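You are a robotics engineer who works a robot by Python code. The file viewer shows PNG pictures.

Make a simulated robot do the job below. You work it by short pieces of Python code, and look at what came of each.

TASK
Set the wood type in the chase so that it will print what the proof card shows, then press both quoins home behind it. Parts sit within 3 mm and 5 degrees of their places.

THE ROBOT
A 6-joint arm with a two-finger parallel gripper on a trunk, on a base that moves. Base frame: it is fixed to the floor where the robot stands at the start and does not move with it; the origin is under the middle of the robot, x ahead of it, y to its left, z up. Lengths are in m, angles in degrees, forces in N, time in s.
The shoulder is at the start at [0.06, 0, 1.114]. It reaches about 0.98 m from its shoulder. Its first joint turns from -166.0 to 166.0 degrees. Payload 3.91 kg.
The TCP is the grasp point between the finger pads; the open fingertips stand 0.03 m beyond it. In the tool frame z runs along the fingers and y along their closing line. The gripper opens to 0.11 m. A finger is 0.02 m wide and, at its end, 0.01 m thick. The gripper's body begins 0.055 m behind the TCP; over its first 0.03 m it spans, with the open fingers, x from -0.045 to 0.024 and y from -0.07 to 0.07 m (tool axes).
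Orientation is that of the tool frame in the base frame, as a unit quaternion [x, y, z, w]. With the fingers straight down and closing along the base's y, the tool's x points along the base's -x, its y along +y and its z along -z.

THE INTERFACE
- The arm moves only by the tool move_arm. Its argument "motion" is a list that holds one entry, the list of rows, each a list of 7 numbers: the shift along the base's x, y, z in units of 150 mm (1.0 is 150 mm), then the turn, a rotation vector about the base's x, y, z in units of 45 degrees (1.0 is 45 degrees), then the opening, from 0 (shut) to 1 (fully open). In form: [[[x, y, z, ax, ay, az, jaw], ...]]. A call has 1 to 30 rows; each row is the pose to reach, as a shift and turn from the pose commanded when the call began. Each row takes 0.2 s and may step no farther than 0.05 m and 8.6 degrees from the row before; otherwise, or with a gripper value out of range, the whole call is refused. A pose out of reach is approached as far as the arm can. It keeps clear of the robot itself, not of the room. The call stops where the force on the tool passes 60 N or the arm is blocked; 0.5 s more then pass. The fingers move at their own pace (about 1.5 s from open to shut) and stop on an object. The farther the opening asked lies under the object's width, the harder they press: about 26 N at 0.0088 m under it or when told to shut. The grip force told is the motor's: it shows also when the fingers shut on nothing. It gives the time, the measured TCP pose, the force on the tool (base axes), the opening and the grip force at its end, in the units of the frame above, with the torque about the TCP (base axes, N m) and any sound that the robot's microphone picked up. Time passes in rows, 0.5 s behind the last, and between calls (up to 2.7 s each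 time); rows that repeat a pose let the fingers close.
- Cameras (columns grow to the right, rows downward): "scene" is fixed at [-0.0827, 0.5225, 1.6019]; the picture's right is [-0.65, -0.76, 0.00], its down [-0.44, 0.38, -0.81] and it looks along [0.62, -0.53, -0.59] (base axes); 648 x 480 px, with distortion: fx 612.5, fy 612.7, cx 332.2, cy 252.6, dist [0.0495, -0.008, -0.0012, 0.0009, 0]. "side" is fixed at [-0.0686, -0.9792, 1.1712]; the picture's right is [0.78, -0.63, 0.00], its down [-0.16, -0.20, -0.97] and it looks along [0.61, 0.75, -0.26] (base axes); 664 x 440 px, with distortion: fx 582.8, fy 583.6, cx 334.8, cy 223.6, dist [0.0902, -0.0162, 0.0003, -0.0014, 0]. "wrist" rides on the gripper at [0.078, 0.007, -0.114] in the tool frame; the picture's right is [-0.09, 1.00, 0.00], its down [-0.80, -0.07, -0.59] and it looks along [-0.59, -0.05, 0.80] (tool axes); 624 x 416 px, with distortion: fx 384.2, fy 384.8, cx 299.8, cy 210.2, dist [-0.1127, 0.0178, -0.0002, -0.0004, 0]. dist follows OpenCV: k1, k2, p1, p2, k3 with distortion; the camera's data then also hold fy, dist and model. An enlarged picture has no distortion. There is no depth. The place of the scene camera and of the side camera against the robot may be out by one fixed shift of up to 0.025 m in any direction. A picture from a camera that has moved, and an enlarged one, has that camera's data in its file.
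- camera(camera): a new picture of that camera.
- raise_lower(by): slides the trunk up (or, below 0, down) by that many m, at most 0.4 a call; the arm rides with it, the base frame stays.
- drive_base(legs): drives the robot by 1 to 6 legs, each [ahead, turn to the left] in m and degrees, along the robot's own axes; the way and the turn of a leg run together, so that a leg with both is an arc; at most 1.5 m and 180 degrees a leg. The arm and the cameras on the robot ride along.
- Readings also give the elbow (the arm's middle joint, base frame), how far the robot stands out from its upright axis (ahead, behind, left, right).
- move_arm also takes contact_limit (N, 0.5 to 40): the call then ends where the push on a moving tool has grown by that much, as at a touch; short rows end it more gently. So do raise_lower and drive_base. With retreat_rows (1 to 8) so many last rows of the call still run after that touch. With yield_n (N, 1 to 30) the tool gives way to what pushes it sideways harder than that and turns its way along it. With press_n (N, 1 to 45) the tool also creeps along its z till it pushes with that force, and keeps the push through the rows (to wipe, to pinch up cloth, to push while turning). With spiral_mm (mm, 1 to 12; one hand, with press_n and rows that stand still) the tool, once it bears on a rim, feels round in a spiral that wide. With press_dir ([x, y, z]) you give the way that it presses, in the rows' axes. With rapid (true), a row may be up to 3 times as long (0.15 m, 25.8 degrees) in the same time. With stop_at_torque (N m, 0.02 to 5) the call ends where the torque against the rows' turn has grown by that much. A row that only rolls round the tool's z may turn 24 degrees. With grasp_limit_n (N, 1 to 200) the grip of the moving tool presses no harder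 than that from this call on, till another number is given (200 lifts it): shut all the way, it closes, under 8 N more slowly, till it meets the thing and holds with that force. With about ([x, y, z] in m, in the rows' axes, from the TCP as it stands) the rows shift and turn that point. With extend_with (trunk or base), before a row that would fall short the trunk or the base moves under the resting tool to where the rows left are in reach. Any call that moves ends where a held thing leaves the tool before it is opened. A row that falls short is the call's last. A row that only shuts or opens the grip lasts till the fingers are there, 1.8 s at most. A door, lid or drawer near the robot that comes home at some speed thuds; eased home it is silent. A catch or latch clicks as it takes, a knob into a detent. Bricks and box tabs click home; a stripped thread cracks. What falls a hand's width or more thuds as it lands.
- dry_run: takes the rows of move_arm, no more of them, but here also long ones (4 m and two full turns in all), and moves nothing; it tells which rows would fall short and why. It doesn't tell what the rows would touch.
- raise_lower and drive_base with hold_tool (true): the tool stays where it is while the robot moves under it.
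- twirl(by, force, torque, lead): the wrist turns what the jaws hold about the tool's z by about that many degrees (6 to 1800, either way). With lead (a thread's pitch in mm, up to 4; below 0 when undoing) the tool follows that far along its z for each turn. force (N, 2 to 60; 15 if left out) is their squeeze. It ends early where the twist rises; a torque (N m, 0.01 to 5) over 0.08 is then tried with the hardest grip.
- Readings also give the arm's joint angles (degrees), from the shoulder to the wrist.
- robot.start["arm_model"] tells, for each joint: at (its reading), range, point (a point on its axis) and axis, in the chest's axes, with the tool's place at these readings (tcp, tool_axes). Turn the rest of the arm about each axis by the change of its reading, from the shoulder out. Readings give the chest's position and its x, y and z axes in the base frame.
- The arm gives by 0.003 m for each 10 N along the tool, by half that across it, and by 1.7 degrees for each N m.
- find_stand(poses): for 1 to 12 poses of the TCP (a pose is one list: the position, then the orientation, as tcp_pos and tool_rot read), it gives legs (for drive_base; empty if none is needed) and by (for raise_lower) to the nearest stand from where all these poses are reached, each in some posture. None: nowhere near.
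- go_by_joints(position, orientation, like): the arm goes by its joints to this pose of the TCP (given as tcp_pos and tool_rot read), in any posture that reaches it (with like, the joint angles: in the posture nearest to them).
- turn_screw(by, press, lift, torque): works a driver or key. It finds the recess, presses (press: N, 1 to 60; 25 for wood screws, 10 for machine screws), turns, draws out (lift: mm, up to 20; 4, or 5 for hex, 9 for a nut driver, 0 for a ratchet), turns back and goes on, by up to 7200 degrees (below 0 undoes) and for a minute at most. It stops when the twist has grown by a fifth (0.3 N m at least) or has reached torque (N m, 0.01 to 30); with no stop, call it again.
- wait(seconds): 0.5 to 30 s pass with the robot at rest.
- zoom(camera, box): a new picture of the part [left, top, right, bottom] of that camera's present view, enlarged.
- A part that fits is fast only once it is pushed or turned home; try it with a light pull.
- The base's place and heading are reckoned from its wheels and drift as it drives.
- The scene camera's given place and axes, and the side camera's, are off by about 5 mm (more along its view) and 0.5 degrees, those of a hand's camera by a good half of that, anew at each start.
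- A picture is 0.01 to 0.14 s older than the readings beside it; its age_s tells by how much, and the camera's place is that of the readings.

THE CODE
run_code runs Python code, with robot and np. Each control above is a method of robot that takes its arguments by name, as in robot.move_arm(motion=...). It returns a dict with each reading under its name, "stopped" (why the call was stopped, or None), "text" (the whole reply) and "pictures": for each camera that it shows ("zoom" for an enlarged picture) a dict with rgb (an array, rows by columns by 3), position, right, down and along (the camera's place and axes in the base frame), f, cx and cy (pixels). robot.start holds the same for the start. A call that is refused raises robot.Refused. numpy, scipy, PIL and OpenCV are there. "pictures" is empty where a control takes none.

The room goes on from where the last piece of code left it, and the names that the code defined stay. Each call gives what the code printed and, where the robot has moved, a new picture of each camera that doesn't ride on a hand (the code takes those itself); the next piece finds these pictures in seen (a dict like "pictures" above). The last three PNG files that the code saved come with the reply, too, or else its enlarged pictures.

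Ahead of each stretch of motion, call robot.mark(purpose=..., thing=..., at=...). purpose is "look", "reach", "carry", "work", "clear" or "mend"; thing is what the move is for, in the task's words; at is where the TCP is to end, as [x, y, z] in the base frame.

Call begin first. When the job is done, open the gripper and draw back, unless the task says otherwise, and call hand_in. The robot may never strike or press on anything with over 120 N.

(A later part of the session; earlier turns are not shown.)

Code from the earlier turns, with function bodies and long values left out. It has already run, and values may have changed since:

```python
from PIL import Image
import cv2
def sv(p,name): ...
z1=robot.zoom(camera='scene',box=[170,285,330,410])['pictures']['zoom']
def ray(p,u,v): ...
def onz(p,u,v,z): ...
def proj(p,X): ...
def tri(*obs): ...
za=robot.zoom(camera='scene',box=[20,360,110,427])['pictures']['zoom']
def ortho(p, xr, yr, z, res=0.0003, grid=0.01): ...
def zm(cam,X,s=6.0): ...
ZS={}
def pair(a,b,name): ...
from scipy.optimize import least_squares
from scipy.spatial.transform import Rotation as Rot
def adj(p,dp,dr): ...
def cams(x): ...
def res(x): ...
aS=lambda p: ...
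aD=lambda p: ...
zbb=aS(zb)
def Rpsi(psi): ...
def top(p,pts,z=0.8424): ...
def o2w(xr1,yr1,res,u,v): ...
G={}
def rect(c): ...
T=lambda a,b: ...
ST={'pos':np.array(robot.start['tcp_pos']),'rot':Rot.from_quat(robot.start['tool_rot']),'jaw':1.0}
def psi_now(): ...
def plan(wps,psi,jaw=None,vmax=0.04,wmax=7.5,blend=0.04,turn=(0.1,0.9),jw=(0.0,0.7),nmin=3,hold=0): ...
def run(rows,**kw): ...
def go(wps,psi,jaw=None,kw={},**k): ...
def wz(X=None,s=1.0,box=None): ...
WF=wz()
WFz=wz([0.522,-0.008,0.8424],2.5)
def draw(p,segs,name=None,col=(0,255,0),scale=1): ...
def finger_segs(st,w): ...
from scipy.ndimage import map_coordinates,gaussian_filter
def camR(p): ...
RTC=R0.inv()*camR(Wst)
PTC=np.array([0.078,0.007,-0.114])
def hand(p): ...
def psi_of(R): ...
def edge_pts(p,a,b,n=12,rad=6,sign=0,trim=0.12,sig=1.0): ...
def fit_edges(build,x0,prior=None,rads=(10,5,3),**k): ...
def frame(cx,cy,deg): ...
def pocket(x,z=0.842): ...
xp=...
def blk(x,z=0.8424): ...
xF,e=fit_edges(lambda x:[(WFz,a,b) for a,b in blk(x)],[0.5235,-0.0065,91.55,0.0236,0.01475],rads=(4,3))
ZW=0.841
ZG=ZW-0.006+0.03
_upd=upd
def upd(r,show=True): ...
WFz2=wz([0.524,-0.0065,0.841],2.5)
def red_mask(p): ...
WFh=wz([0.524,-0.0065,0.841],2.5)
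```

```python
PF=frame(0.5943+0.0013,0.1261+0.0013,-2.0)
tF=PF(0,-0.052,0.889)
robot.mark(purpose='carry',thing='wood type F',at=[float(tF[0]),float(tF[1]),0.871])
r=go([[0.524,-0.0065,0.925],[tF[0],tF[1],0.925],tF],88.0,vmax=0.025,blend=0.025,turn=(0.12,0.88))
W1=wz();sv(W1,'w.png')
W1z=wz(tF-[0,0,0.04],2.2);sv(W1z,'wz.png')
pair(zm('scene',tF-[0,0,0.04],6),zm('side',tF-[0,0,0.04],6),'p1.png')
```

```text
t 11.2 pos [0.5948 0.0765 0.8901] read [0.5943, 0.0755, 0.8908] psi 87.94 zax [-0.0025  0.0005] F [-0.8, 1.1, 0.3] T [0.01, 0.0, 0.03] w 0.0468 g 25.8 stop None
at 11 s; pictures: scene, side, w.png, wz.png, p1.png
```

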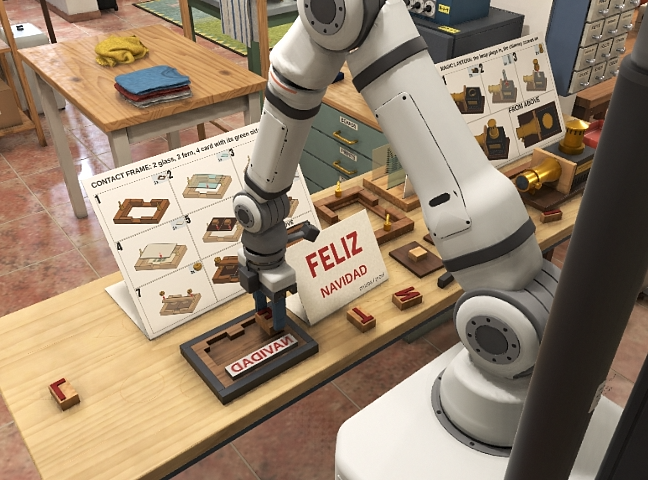

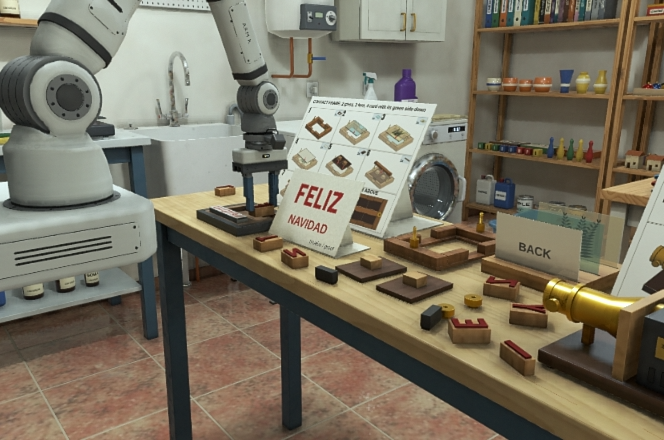

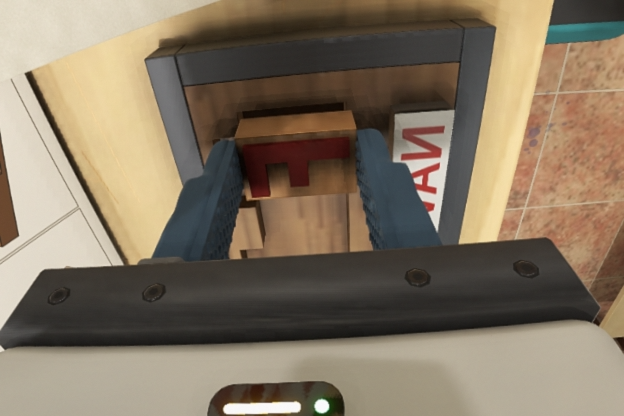

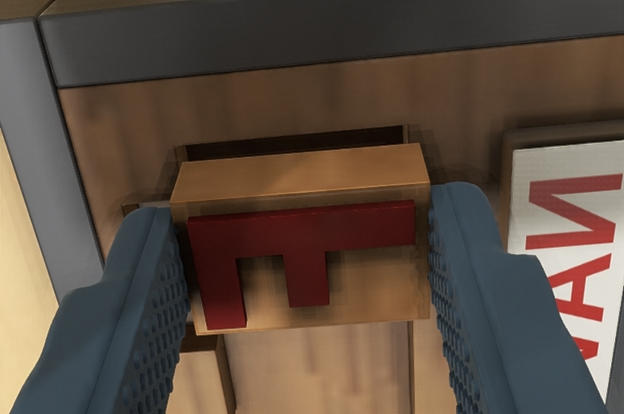

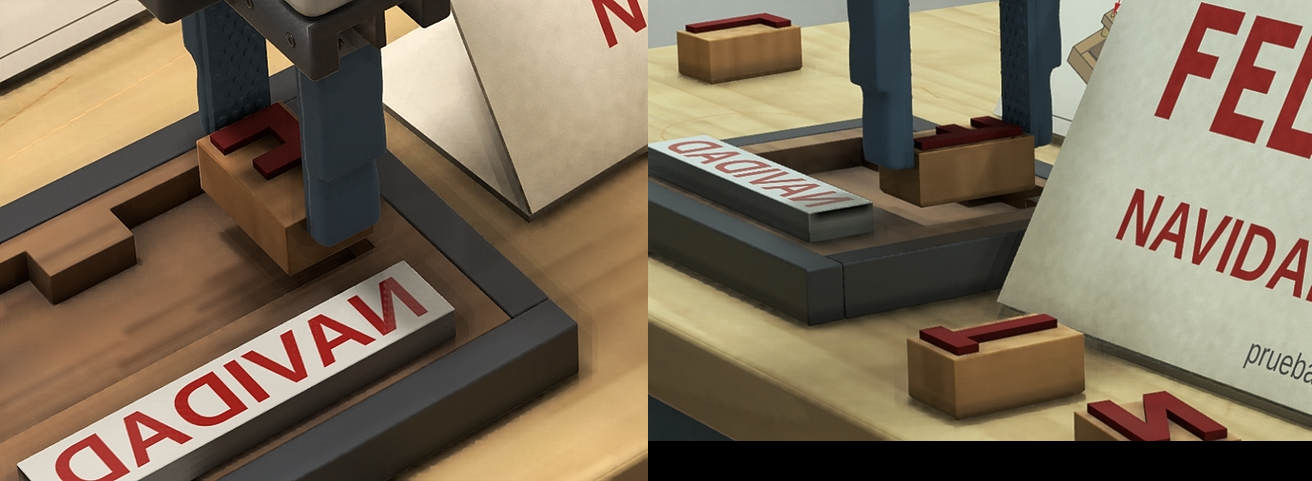

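```python
_cache={}
def logim(p,sig):
    k=(id(p['rgb']),sig)
    if k not in _cache:
        im=np.asarray(p['rgb']).astype(float)
        _cache[k]=(p['rgb'],np.sqrt(np.stack([gaussian_filter(im[...,c],sig) for c in range(3)],-1)+10)/4)
    return _cache[k][1]
def edge_pts(p,a,b,n=12,rad=6,trim=0.1,sig=0.8):
    im=logim(p,sig);H,W=im.shape[:2];out=[];a=np.array(a,float);b=np.array(b,float)
    for t in np.linspace(trim,1-trim,n):
        P=a+(b-a)*t;u=proj(p,P)[0];d_=proj(p,P+(b-a)*0.01)[0]-u;d_/=np.linalg.norm(d_);nn=np.array([-d_[1],d_[0]])
        if not(rad+3<u[0]<W-rad-3 and rad+3<u[1]<H-rad-3):continue
        ss=np.arange(-rad,rad+0.01,0.2);prof=0
        for off in(-3,-1.5,0,1.5,3):
            q=u+ss[:,None]*nn+off*d_
            prof=prof+np.stack([map_coordinates(im[...,k],[q[:,1],q[:,0]],order=3,prefilter=False) for k in range(3)],-1)/5
        g=np.linalg.norm(np.gradient(prof,axis=0),axis=1);i=g.argmax()
        if 0<i<len(ss)-1 and g[i]>0.002: out.append((t,u+ss[i]*nn,nn))
    return out
def fit_edges(build,x0,prior=None,rads=(8,4,3),show=False,**k):
    x=np.array(x0,float)
    for rad in rads:
        M_=[edge_pts(p,a,b,rad=rad,**k) for p,a,b in build(x)]
        def rl(x):
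            r=[]
            for (p,a,b),m in zip(build(x),M_):
                if not m:r.append(np.zeros(0));continue
                a=np.array(a);b=np.array(b);t=np.array([q[0] for q in m]);U=proj(p,a+t[:,None]*(b-a))
                r.append(((U-np.array([q[1] for q in m]))*np.array([q[2] for q in m])).sum(1))
            return r
        xs=x.copy()
        def rs(dx):
            r=np.concatenate(rl(xs+dx))
            return np.r_[r,dx*1e-2] if prior is None else np.r_[r,prior(xs+dx),dx*1e-2]
        so=least_squares(rs,np.full(len(x),1e-2)*0,loss='soft_l1',f_scale=0.6,jac=lambda dx:np.stack([(rs(dx+1e-3*e)-rs(dx))/1e-3 for e in np.eye(len(x))],1));x=xs+so.x
    if show:print('edge res',[(len(r),round(float(np.median(r)),1)) if len(r) else None for r in rl(x)])
    return x
def fmm(cx,cy,deg):
    f=frame(cx/1000,cy/1000,deg);return lambda a,b,z:f(a/1000,b/1000,z/1000)
def loop(c):return [(c[i],c[(i+1)%len(c)]) for i in range(len(c))]
# chase model (mm) from the scene camera
def chase_segs(pose,m):
    f=fmm(*pose[:3]);z=pose[3];hl,hw,sd,b1,b2,b3,b4,ia0,ia1,ib0,ib1,oa0,oa1,ob0,ob1,na0,na1,nb0,nb1,nz=m
    pk=loop([f(-hl,hw,z),f(-hl,-hw,z),f(hl,-hw,z),f(hl,b1,z),f(hl+sd,b1,z),f(hl+sd,b2,z),f(hl,b2,z),f(hl,b3,z),f(hl+sd,b3,z),f(hl+sd,b4,z),f(hl,b4,z),f(hl,hw,z)])
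    rc=lambda a0,a1,b0,b1,z:loop([f(a0,b1,z),f(a0,b0,z),f(a1,b0,z),f(a1,b1,z)])
    return dict(pk=pk,inner=rc(ia0,ia1,ib0,ib1,z),outer=rc(oa0,oa1,ob0,ob1,z),nav=rc(na0,na1,nb0,nb1,z+nz))
m0=np.array([24.2,67.3,14,-55,-14.2,14.4,55.3,-73,46,-81.4,81.4,-86,59.5,-95,95,-69,-43,-64.2,64.2,10.6])
z1s=aS(z1)
def bld(x):
    c=chase_segs([*x[:3],842],np.r_[x[3:],10.6])
    return [(zbb,*e) for e in c['pk']+c['nav']]+[(z1s,*e) for e in c['inner']+c['outer'][1:3]+c['nav']]
x=fit_edges(bld,np.r_[594.3,126.1,-2,m0[:-1]],rads=(6,4,2.5),show=True)
CS=np.r_[x[:3],842];CM=np.r_[x[3:],10.6];print(CS,CM)
c=chase_segs(CS,CM);draw(z1s,sum(c.values(),[]),'p1.png',scale=2)
c=chase_segs(CS+[1.3,1.3,0,-1.4],CM);draw(W1z,sum(c.values(),[]),'p2.png',scale=2)
```

```text
edge res [(12, 0.1), (12, 0.0), (12, -0.1), (12, 0.1), (12, -0.1), (12, -0.0), (12, -0.1), (12, 0.0), (12, 0.1), (12, 0.0), (12, 0.1), (12, -0.0), (12, -0.1), (12, 0.1), (12, 0.1), (12, -0.1), (11, -0.1), (12, -0.1), (12, 0.1), (12, -0.0), (12, -0.0), (12, 0.1), (12, 0.3), (12, -0.1), (12, -0.3), (12, 0.1)]
[594.4288 126.3577  -1.8484 842.    ] [ 24.3706  67.3397  13.9853 -55.199  -14.517   14.3303  54.9753 -70.7051
  45.4988 -81.2077  81.1152 -62.5909  59.5502 -95.1553  97.8255 -68.9181
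 -43.1361 -64.6008  64.5234  10.6   ]
at 11 s; pictures: p1.png, p2.png
```

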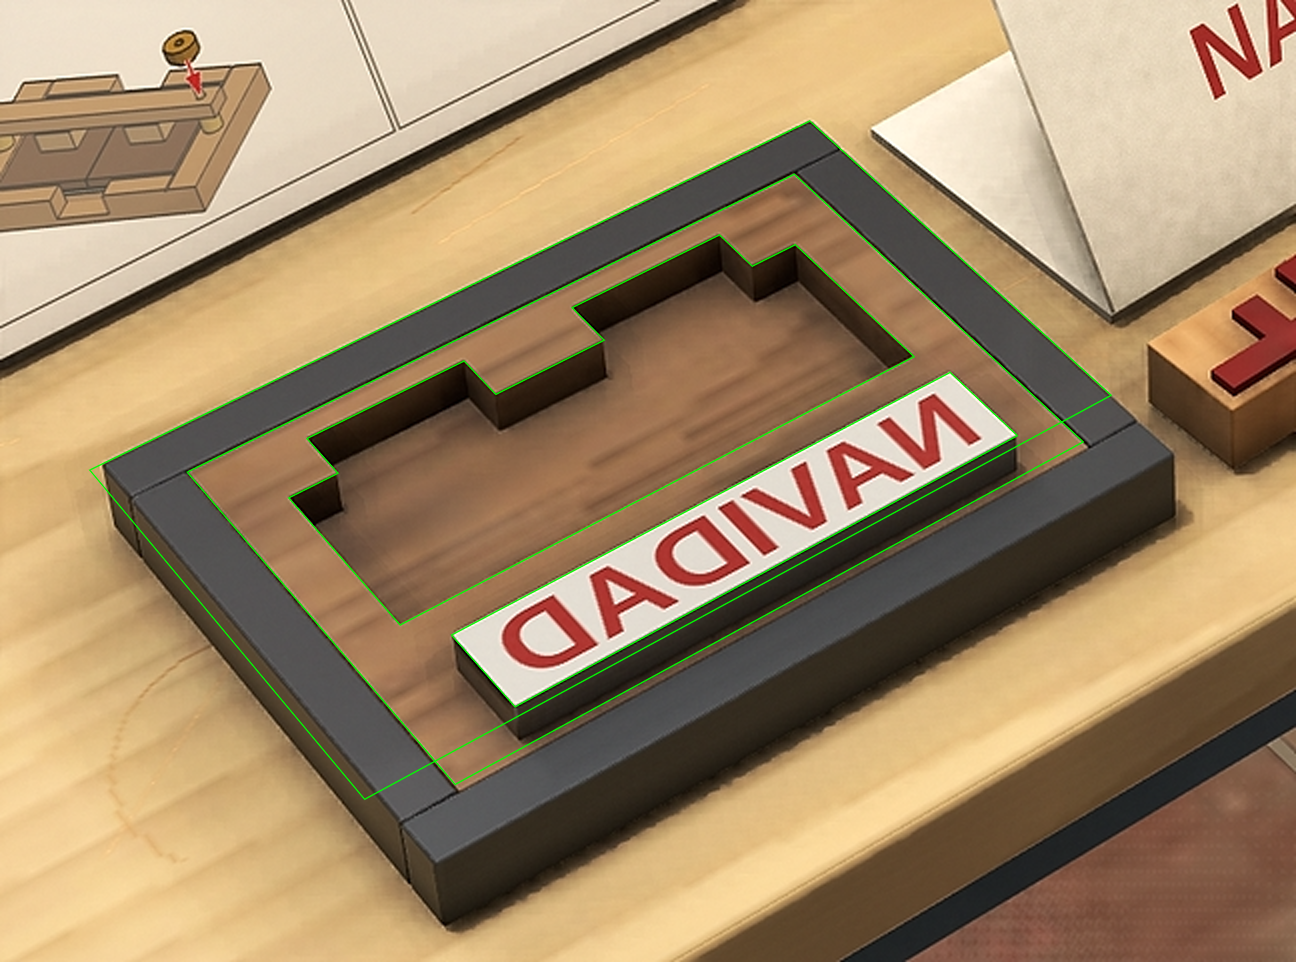

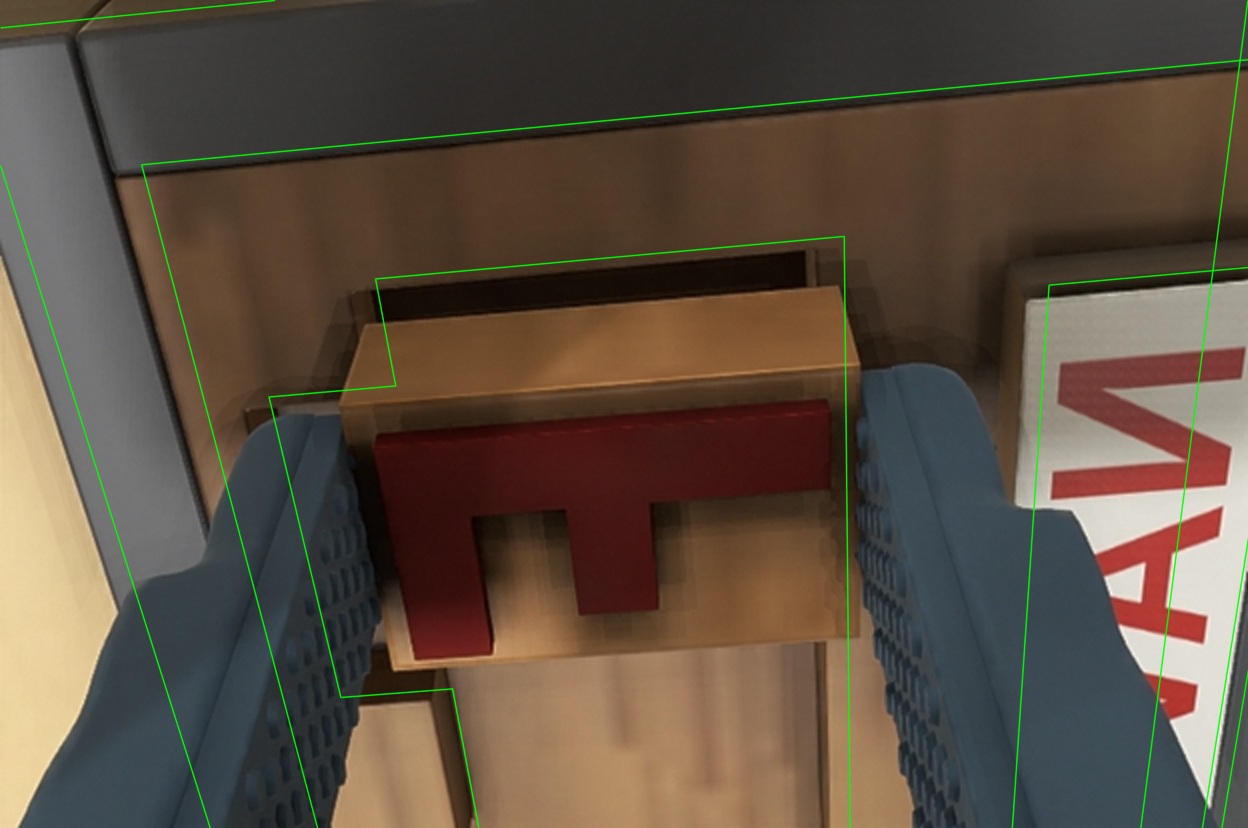

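```python
CM[7]=-71.6;CM[11]=-85.6;CM[14]=95.2
def boxpts(f,a,b,z):return np.array([f(i,j,k) for i in a for j in b for k in z])
def occ(p,w,extra=()):
    """mask of what the hand (and the given point clouds) hide"""
    h=hand(p);H,W=p['rgb'].shape[:2];m=np.zeros((H,W),np.uint8)
    f=lambda a,b,c:h['pos']+h['rot'].apply([a,b,c])
    cl=list(extra)
    for sg in(1,-1):
        cl.append(boxpts(f,(-.0115,.0115),(sg*(w/2-.001),sg*(w/2+.012)),(0.0,.031)))
        cl.append(boxpts(f,(-.012,.012),(sg*(w/2-.001),sg*(w/2+.018)),(-.05,.003)))
    cl.append(boxpts(f,(-.06,.026),(-.07,.07),(-.06,-.046)))
    for c in cl:
        cv2.fillConvexPoly(m,cv2.convexHull(np.clip(proj(p,c),-5000,5000).astype(np.int32)),1)
    q=dict(p);q['occ']=cv2.dilate(m,np.ones((13,13),np.uint8));return q
_ep=edge_pts
def edge_pts(p,a,b,**k):
    o=_ep(p,a,b,**k)
    if 'occ' in p:o=[q for q in o if not p['occ'][int(round(q[1][1])),int(round(q[1][0]))]]
    return o
def drawm(p,segs,name,scale=2):
    q=dict(p);im=np.asarray(p['rgb']).astype(float)
    q['rgb']=(255*(im/255)**0.75).astype(np.uint8)
    return draw(q,segs,name,scale=scale)
def block_segs(x,L,Wd,Hh=19.0):
    f=fmm(*x[:3]);z=x[3]
    t=[f(-L/2,Wd/2,z),f(-L/2,-Wd/2,z),f(L/2,-Wd/2,z),f(L/2,Wd/2,z)];b=[q-[0,0,Hh/1000] for q in t]
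    return dict(top=loop(t),bot=loop(b),vert=list(zip(t,b)),pts=np.array(t+b))
h=hand(W1);hp=h['pos']*1000
xb0=np.array([hp[0],hp[1],-2,hp[2]-23])
drawm(W1z,sum([block_segs(xb0,47.4,29.4)[k] for k in('top','bot','vert')],[]),'p1.png')
Wm=occ(W1z,0.0468,[block_segs(xb0,50,32)['pts']]);Wf=occ(W1,0.0468,[block_segs(xb0,50,32)['pts']])
def cb(P_):
    def b(x):
        c=chase_segs(x,CM);return [(p,*e) for p in P_ for e in c['pk']+c['inner'][1:3]+c['nav'][1:3]]
    return b
xc=fit_edges(cb([Wm]),CS+[4,2.8,0,-1.4],rads=(6,4,2.5),show=True,n=30);print(xc)
drawm(W1z,sum(chase_segs(xc,CM).values(),[]),'p2.png')
```

```text
edge res [(2, -0.2), (30, -0.3), None, None, None, (4, 0.1), (5, -0.5), None, None, None, None, None, (30, -0.1), (4, 0.5), (26, 0.1), None]
[598.5688 128.3717  -1.8675 841.5507]
at 11 s; pictures: p1.png, p2.png
```

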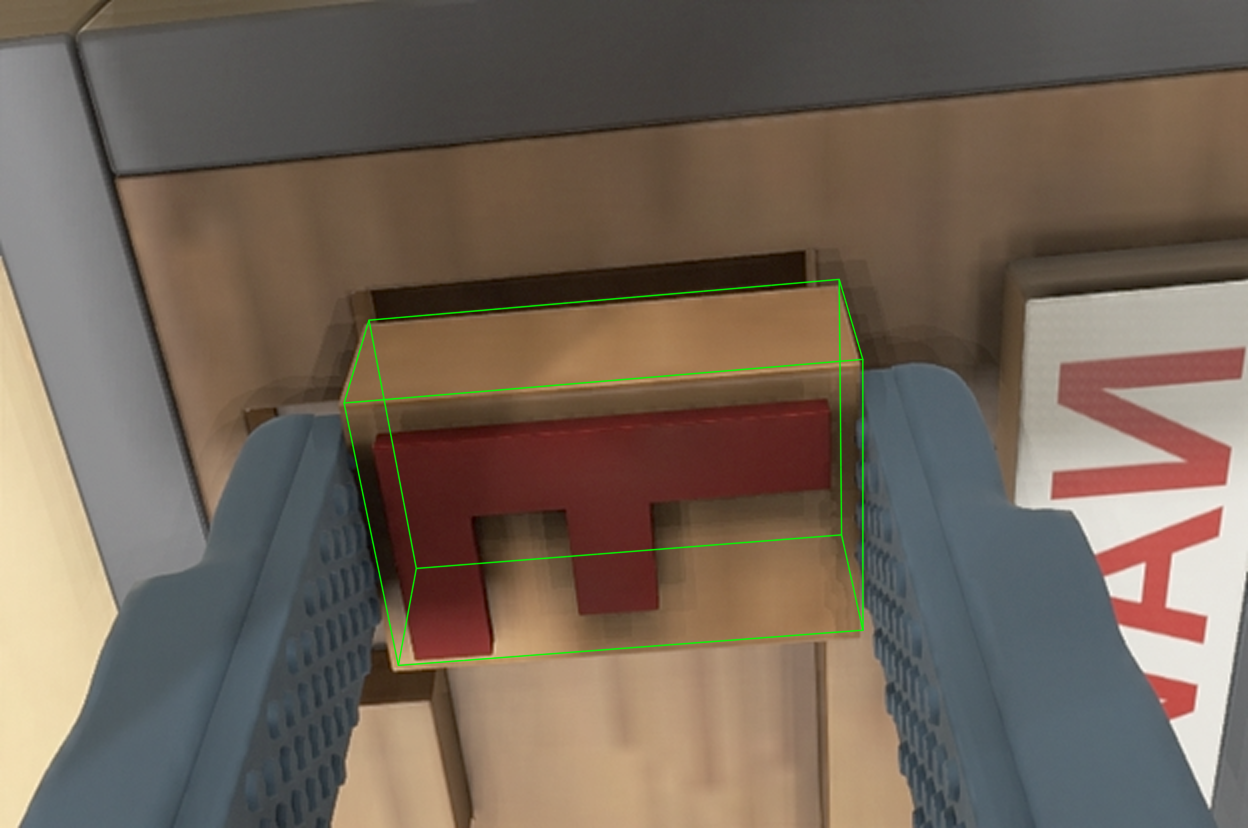

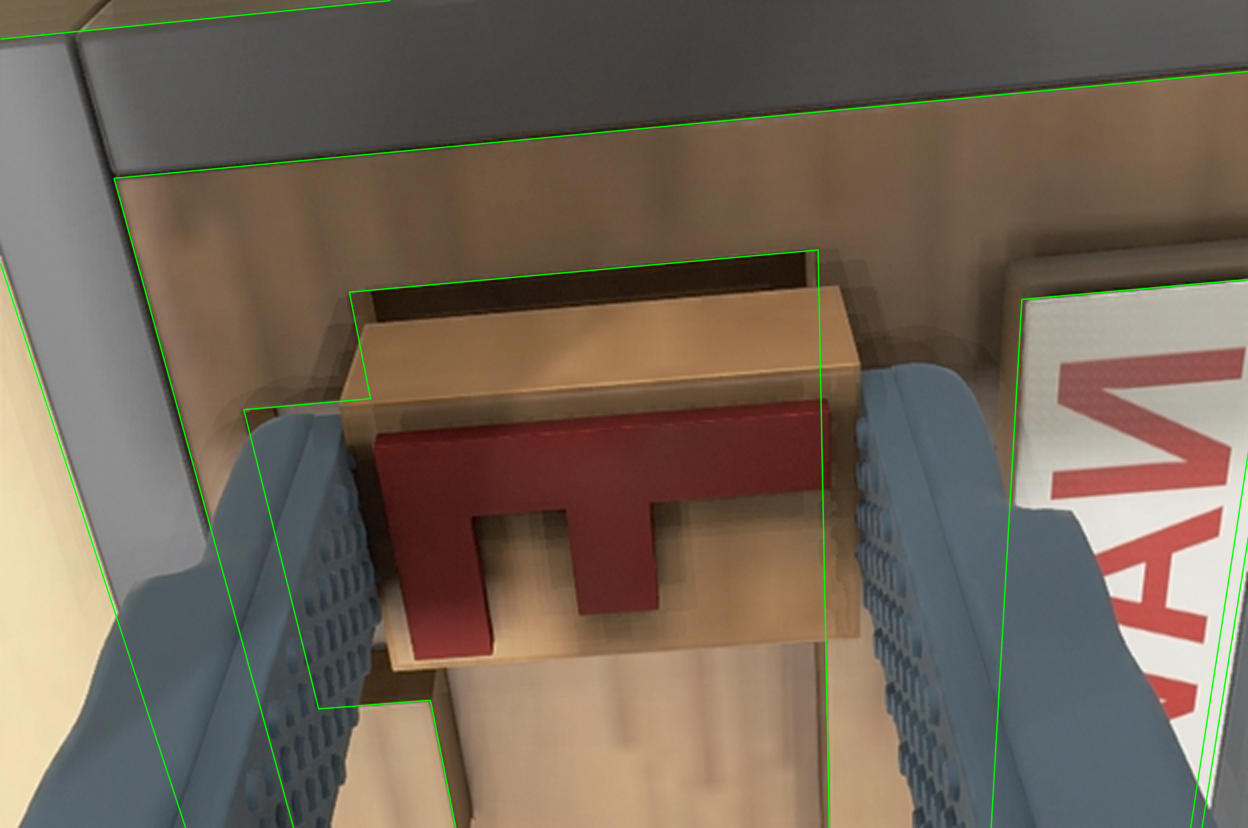

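```python
def fit_block(p,x0,L,Wd,zprior=None,show=True,rads=(5,3,2.5)):
    def b(x):
        s_=block_segs(x[:4],x[4],x[5],x[6])
        return [(p,*e) for e in (s_['top'][0],s_['top'][1],s_['top'][3],s_['bot'][1],s_['vert'][1],s_['vert'][2])]
    pr=lambda x:np.array([(x[4]-L)*20,(x[5]-Wd)*3,(x[6]-19)*1]+([(x[3]-zprior)*20] if zprior else []))
    return fit_edges(b,np.r_[x0,L,Wd,19],prior=pr,rads=rads,show=show)
for L in(47.2,47.5):
    xb=fit_block(W1z,xb0+[0.3,0.5,0,0],L,29.4);print(xb,'rel hand',xb[:2]-hp[:2],xb[3]-hp[2])
# block sizes from the scene camera
def fit_scene(p,x0,L,Wd,es):
    def b(x):
        s_=block_segs([*x[:3],842.4],x[3],x[4],x[5]);return [(p,*s_[k][i]) for k,i in es]
    return fit_edges(b,np.r_[x0,L,Wd,19],rads=(4,3,2),show=True)
al=[('top',i) for i in range(4)]
print('F',fit_scene(aS(ZS['F']),[522.2,-7.8,-88.2],47.5,29.4,[('top',0),('top',1),('top',2),('vert',0),('vert',1),('vert',2),('bot',0),('bot',1)]))
print('L',fit_scene(aS(za),[686.5,406.5,2],47.5,27.4,[('top',0),('top',1),('top',3),('vert',0),('vert',1),('vert',3),('bot',0),('bot',3)]))
```

```text
edge res [(9, 0.9), (12, 0.1), (10, -0.0), (12, 0.0), (12, -0.2), (12, -0.0)]
[595.1362  75.9334  -2.3023 869.0208  47.2019  29.2601  18.695 ] rel hand [ 0.316  -0.5213] -21.09416140746532
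edge res [(9, 0.8), (12, -0.0), (10, -0.1), (12, 0.1), (12, -0.2), (12, -0.1)]
[595.2011  76.4046  -2.3257 868.1802  47.5     29.4146  18.8243] rel hand [ 0.3809 -0.05  ] -21.934784865548636
edge res [(12, 0.5), (12, 0.0), (11, 0.7), (12, -0.0), (9, -0.2), (12, 0.6), (12, -0.3), (12, 0.5)]
F [521.9168  -7.3088 -88.8317  47.3394  28.943   19.0715]
edge res [(12, -0.0), (12, 0.3), (12, 0.8), (12, -0.8), (12, 0.2), (12, 0.0), (12, 0.0), (12, 0.5)]
L [687.8031 406.5209   1.7201  49.8833  27.4052  20.5527]
at 11 s; pictures: none, as the robot has not moved
```

```python
LB=47.4
def rel(xb,xc):
    d_=xb[:2]-xc[:2];c,s_=np.cos(np.radians(xc[2])),np.sin(np.radians(xc[2]))
    return np.array([c*d_[0]+s_*d_[1],-s_*d_[0]+c*d_[1],xb[2]-xc[2],xb[3]-19-xc[3]])
def measure(Wd,xc0,zrel=None,w=0.0468,extra=(),tag='p1.png',zc=None):
    h=hand(wz());hp=h['pos']*1000
    p=wz(h['pos']-[0,0,0.04],2.2)
    xb0=np.array([hp[0]+0.3,hp[1],psi_of(h['rot'])-90,hp[2]-21.7])
    xb=fit_block(p,xb0,LB,Wd,zprior=None if zrel is None else hp[2]+zrel,rads=(8,5,3,2.5))
    pm=occ(p,w,[block_segs(xb,LB+1,Wd+1)['pts']]+list(extra))
    xc=fit_edges(cb([pm]),xc0,rads=(10,6,4,2.5),show=True,n=30)
    sb=block_segs(xb[:4],*xb[4:])
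    drawm(p,sum(chase_segs(xc,CM).values(),[])+sb['top']+[sb['bot'][1]]+sb['vert'][1:3],tag)
    print('block',xb,'rel hand',xb[:2]-hp[:2],xb[3]-hp[2],'\nchase',xc,'\nrel a,b,deg,gap',rel(xb,xc))
    return xb,xc,p
def delta(xb,xc,a,b):
    return (fmm(*xc[:3])(a,b,0)[:2]-xb[:2]/1000)
xb=np.array([595.2,76.25,-2.2,868.45]);bF=-52.0
dl=delta(xb,xc,0,bF);print(rel(xb,xc),dl)
r=go([ST['pos']+[dl[0],dl[1],-0.0058]],psi_now()+0.25,vmax=0.004)
xb,xc,p=measure(29.4,xc)
```

```text
[ -1.6685 -52.2038  -0.3325   7.8993] [0.0017 0.0001]
t 12.1 pos [0.597  0.0772 0.8829] read [0.5968, 0.0783, 0.884] psi 87.94 zax [-0.0026 -0.0001] F [0.3, -0.6, 0.2] T [0.01, -0.01, -0.01] w 0.0468 g 26.4 stop None
edge res [(11, 0.2), (12, 0.0), (10, -0.0), (12, 0.0), (12, -0.1), (12, 0.1)]
edge res [(2, 0.1), None, None, None, None, (9, 0.2), None, None, None, None, None, None, (30, -0.2), (4, 0.0), (20, 0.3), None]
block [597.3287  76.9239  -2.2391 861.2887  47.4013  29.3094  18.7954] rel hand [ 0.3219 -0.266 ] -21.58100157012268 
chase [598.7945 128.7197  -1.7536 840.2057] 
rel a,b,deg,gap [  0.1199 -51.8164  -0.4855   2.0831]
at 12 s; pictures: scene, side, p1.png
```

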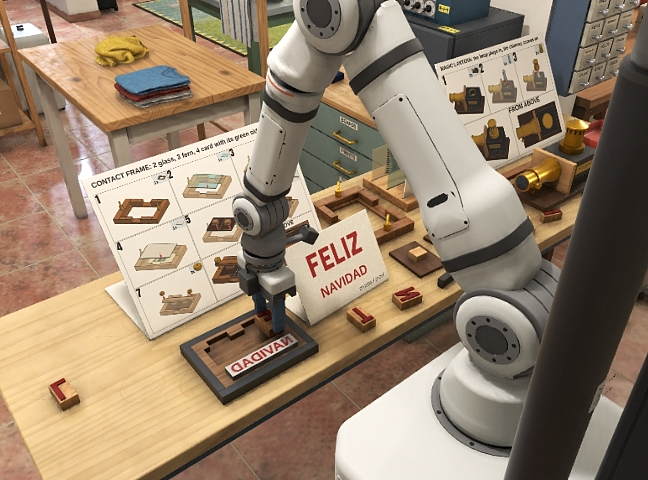

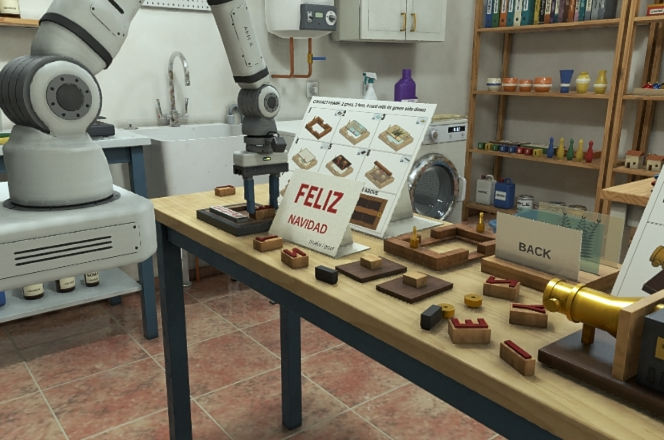

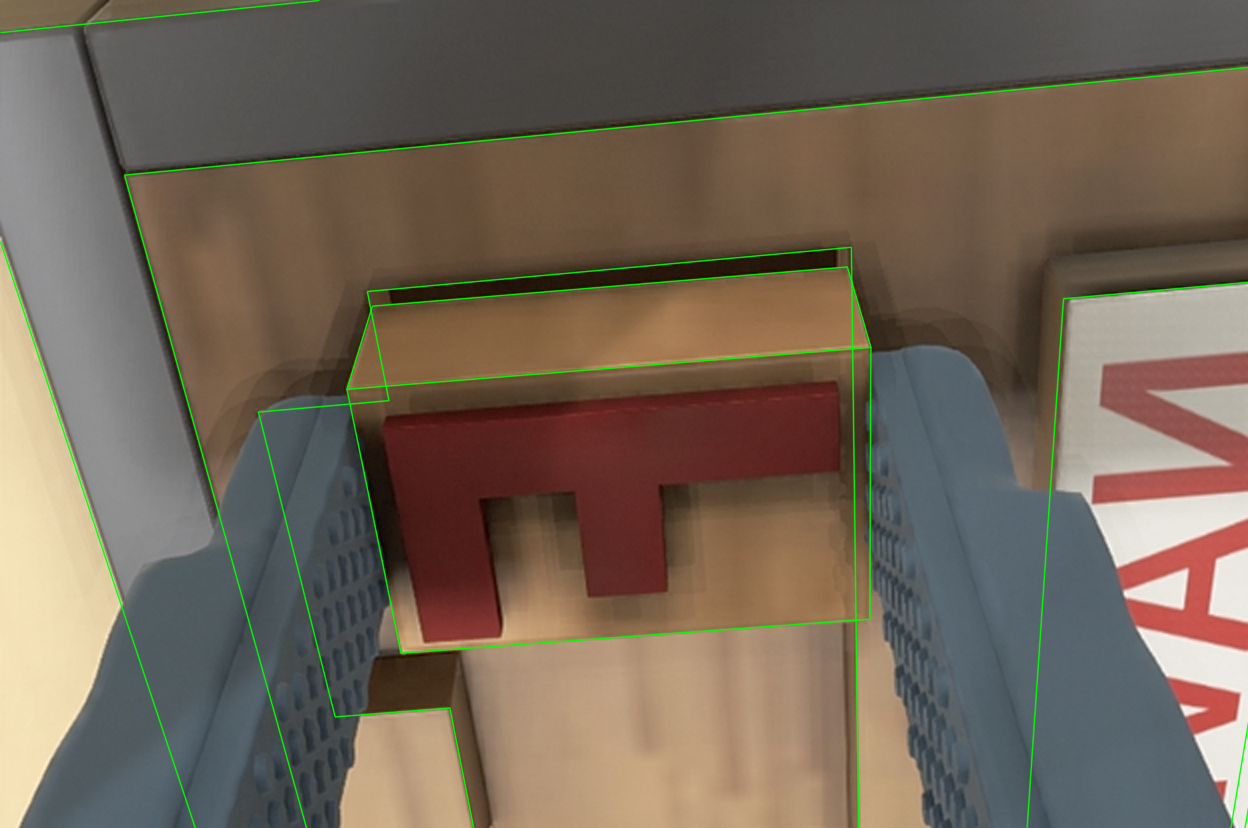

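```python
CMD={'pos':np.array([0.5963,0.0766,0.8840]),'rot':Rpsi(88.05)};ST.update(CMD);LOG=[]
_wz=wz
def wz(X=None,s=1.0,box=None,raw=False):
    p=dict(_wz(X,s,box))
    if not raw:
        M=(ST['rot']*RTC).as_matrix();p['position']=ST['pos']+ST['rot'].apply(PTC);p['right'],p['down'],p['along']=M.T
    return p
def run(rows,**kw):
    pos0,rot0=ST['pos'].copy(),ST['rot']
    r=robot.move_arm(motion=[rows],**kw);l=np.array(rows[-1]);ST['r']=r
    h=hand(_wz());meas=(h['pos']+np.array(r['tcp_pos']))/2
    if r['stopped'] is None and not any(k in kw for k in('press_n','yield_n')):
        ST['pos']=pos0+l[:3]*0.15;ST['rot']=Rot.from_rotvec(l[3:6]*45,degrees=True)*rot0;ST['jaw']=l[6]
    else:
        ST['pos']=meas;ST['rot']=Rot.from_rotvec(l[3:6]*45,degrees=True)*rot0;ST['jaw']=l[6];print(r['text'])
    er=(h['rot']*ST['rot'].inv()).as_rotvec(degrees=True);LOG.append(np.r_[(meas-ST['pos'])*1000,er])
    print('t',r['time'],'cmd',ST['pos'],'psi %.2f'%psi_now(),'meas-cmd',np.round(LOG[-1],2),'F',r['contact_force'],'T',r['torque'],'w',r['gripper_width'],'g',r['grip_force'],'stop',r['stopped'])
    for t in r['text'].split('\n'):
        if any(k in t.lower() for k in('sound','click','thud','short','heard','micro')):print(t)
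    return r
def steps(lst,jaw=None):
    """rows from (dx,dy,dz mm, dpsi deg[,jaw])"""
    return [[a[0]/150,a[1]/150,a[2]/150,0,0,a[3]/45,float(a[4] if len(a)>4 else ST['jaw'] if jaw is None else jaw)] for a in lst]
rows=steps([(-0.1,-0.2,-z,0.45) for z in(1,3,6,9,12,13.5,14.2)]+[(-0.1,-0.2,-14.2,0.45)]*2)
r=run(rows,contact_limit=6)
p=wz(ST['pos']-[0,0,0.035],2.2);drawm(p,[],'p1.png',1.5)
pair(zm('scene',[0.595,0.08,0.85],6),zm('side',[0.595,0.08,0.85],6),'p2.png')
```

```text
time: 14.4
tcp_pos: [0.5965, 0.0758, 0.8722]
tool_rot: [-0.698, 0.717, 0.001, 0.001]
contact_force: [0.1, -0.4, 1.7]
mean force: [-0.48, 0.04, 5.89]
torque: [0.03, -0.03, -0.04]
gripper_width: 0.0468
grip_force: 25.5
joint angles: [-10.3, 36.0, 0.0, 125.0, 0.2, 19.0, -78.3]
elbow: [0.4435, 0.0462, 1.4159]
joints allow a turn about the tool's z of: [250.0, -90.0]
trunk travel left (down, up): [-0.539, 0.071]
robot x, y, heading: [0.1246, -0.0011, -0.0]
stands out: [0.532, 0.26, 0.263, 0.263]
chest position: [0.1214, -0.0007, 1.1127]
chest axes: [[1.0, 0.0021, -0.0001], [-0.0021, 1.0, 0.0], [0.0001, 0.0, 1.0]]
stopped in row 9: the force on the tool changed by as much as was asked; the commanded pose now lies on the row's line, as far along as the tool got
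t 14.4 cmd [0.5965 0.0759 0.8721] psi 88.50 meas-cmd [ 0.    0.    0.    0.12  0.   -0.07] F [0.1, -0.4, 1.7] T [0.03, -0.03, -0.04] w 0.0468 g 25.5 stop stopped in row 9: the force on the tool changed by as much as was asked; the commanded pose now lies on the row's line, as far along as the tool got
at 14 s; pictures: scene, side, p1.png, p2.png
```

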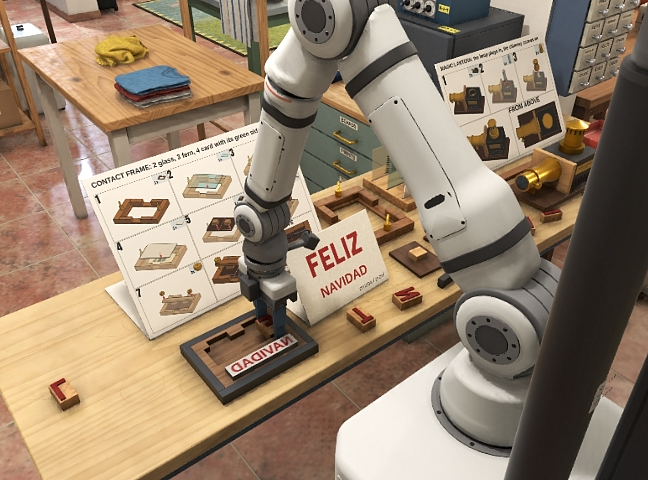

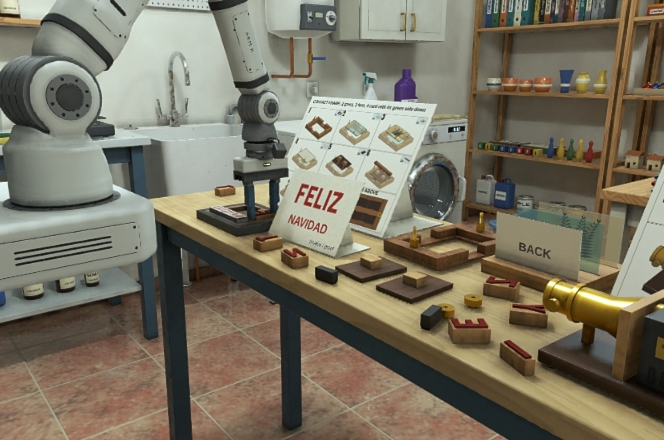

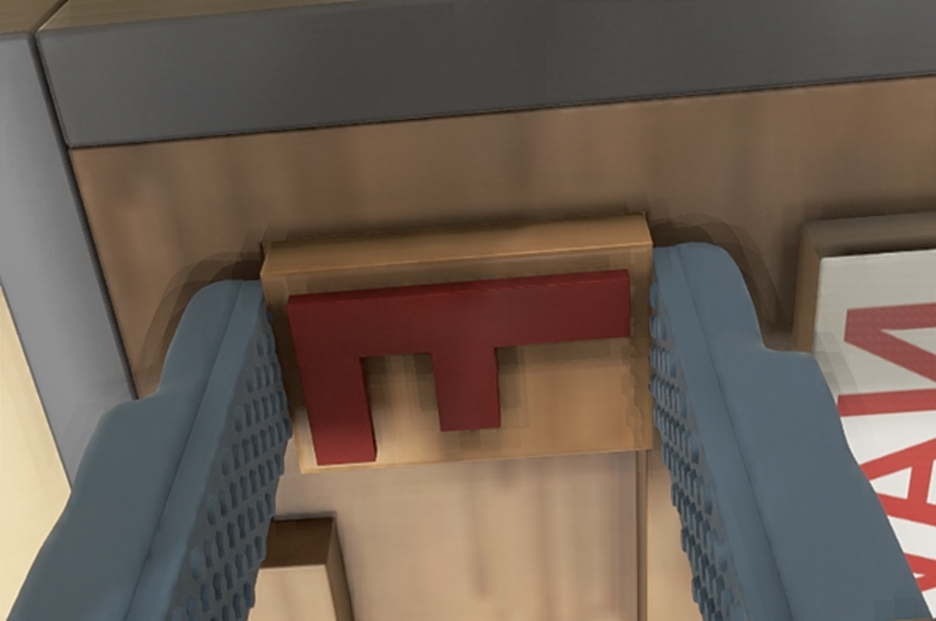

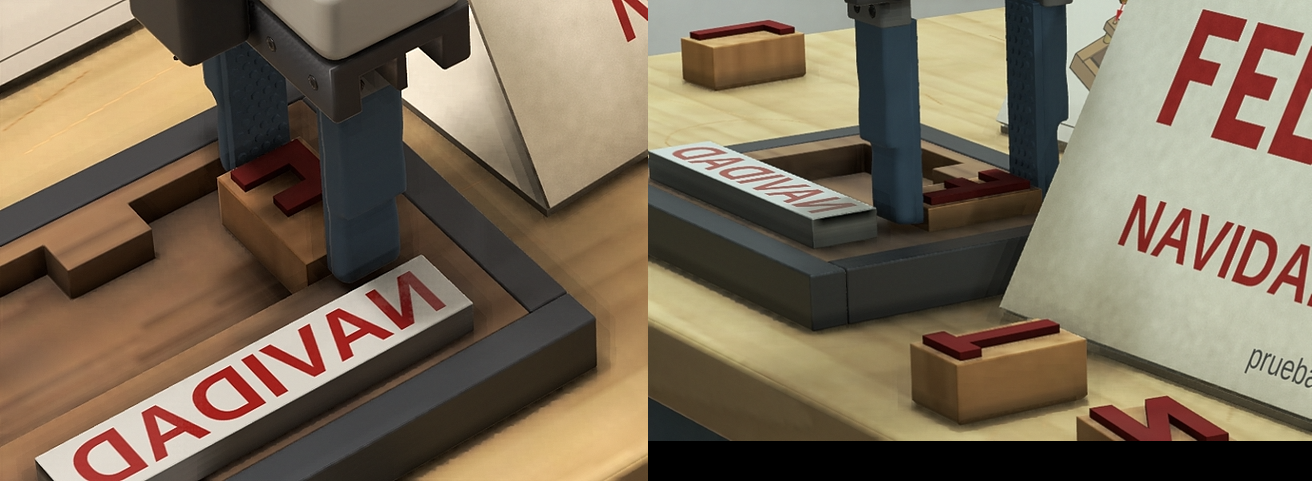

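```python
def measure(Wd,xc0,zrel=None,w=0.0468,extra=(),tag='p1.png',inpocket=False,dy0=0):
    hp=ST['pos']*1000
    p=wz(ST['pos']-[0,0,0.04],2.2)
    xb0=np.array([hp[0]+0.3,hp[1]+dy0,psi_now()-90.2,hp[2]-21.7])
    xb=fit_block(p,xb0,LB,Wd,zprior=None if zrel is None else hp[2]+zrel,rads=(8,5,3,2.5))
    pm=occ(p,w,[block_segs(xb,LB+1,Wd+1)['pts']]+list(extra))
    xc=fit_edges(cb([pm]),xc0,rads=(10,6,4,2.5),show=True,n=30)
    sb=block_segs(xb[:4],*xb[4:])
    drawm(p,sum(chase_segs(xc,CM).values(),[])+sb['top']+[sb['bot'][1]]+sb['vert'][1:3],tag)
    print('block',xb,'rel hand',xb[:2]-hp[:2],xb[3]-hp[2],'\nchase',xc,'\nrel a,b,deg,gap',rel(xb,xc))
    return xb,xc,p
xb,xc,p=measure(29.4,xc+[-0.5,-0.5,0,1],zrel=-21.6)
ps=aS(zm('scene',[0.595,0.08,0.85],6));pd_=aD(zm('side',[0.595,0.08,0.85],6))
f=fmm(*CS[:3]);c=f(0.1,-52.0,0)*1000
sb=block_segs([c[0],c[1],CS[2],849.6],LB,29.4);sg=sb['top']+[sb['bot'][3]]+sb['vert']+chase_segs(CS,CM)['nav']+chase_segs(CS,CM)['pk'][:3]
a=draw(ps,sg,scale=2)['rgb'][150:750,250:1000];b=draw(pd_,sg,scale=2)['rgb'][150:750,200:950]
Image.fromarray(np.hstack([a,b])).save('p2.png')
```

```text
edge res [(11, 0.3), (12, 0.0), (10, 0.1), None, (11, -0.1), (11, 0.1)]
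edge res [None, None, None, None, None, None, None, None, None, None, None, None, (28, 0.0), (4, -0.0), (15, -0.0), None]
block [596.982   75.5911  -1.8079 850.5271  47.3957  29.2843  18.9996] rel hand [ 0.4662 -0.2642] -21.601968722471383 
chase [598.2506 127.771   -1.6264 842.6023] 
rel a,b,deg,gap [  0.2129 -52.1949  -0.1814 -11.0752]
at 14 s; pictures: p1.png, p2.png
```

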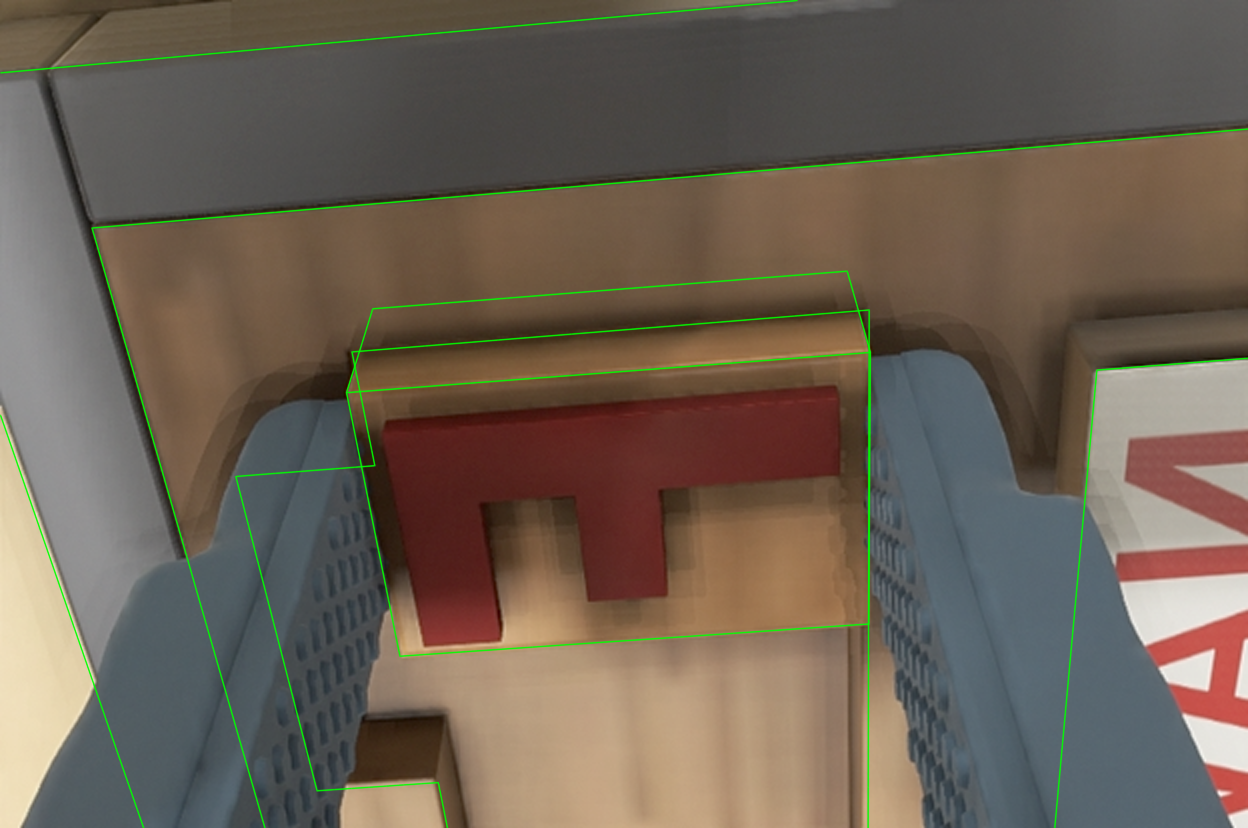

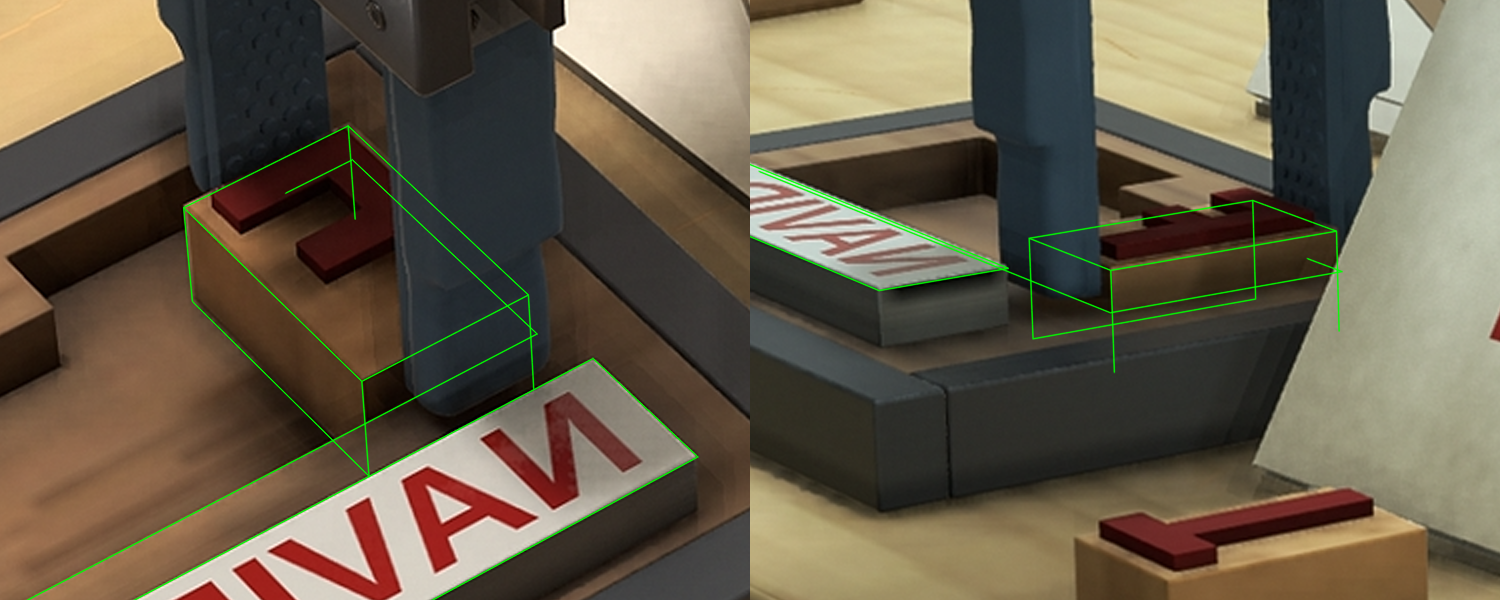

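```python
ST['pos']=np.array([0.5962,0.0763,0.8708]);XC=np.array([598.1,128.1,-1.75,841.3])
robot.mark(purpose='clear',thing='wood type F',at=[0.596,0.076,0.895])
r=run(steps([(0,0,0,0,0.49),(0,0,4,0,0.49),(0,0,14,0,0.49),(0,0,24,0,0.49)]))
OFF=np.array([0.002,0.0015])
tE=np.r_[G['E'][0]+OFF,0.90]
robot.mark(purpose='reach',thing='wood type E',at=[float(tE[0]),float(tE[1]),0.865])
r=go([[0.594,0.074,0.95],[0.53,-0.02,0.965],[tE[0],tE[1],0.96],tE],50.7,jaw=0.53,vmax=0.046,blend=0.05,turn=(0.2,0.85))
p=wz([*tE[:2],0.842],2.5);sv(wz(),'w.png')
x0=np.array([tE[0]*1000,tE[1]*1000,50.7-90,842.0])
sb=block_segs(x0,LB,29.4);drawm(p,sb['top']+[sb['bot'][1]]+sb['vert'][1:3],'p1.png')
```

```text
t 16.1 cmd [0.5962 0.0763 0.8948] psi 88.50 meas-cmd [ 0.08 -0.85  0.64  0.06  0.02  0.02] F [0.0, -0.4, 0.6] T [0.0, -0.03, 0.0] w 0.0539 g 0.0 stop None
t 20.9 cmd [ 0.5033 -0.5587  0.9   ] psi 50.70 meas-cmd [-0.92 -1.02  1.41  0.25  0.03 -0.14] F [0.1, 0.6, 0.6] T [-0.01, -0.04, -0.02] w 0.0577 g 0.1 stop None
at 21 s; pictures: scene, side, w.png, p1.png
```

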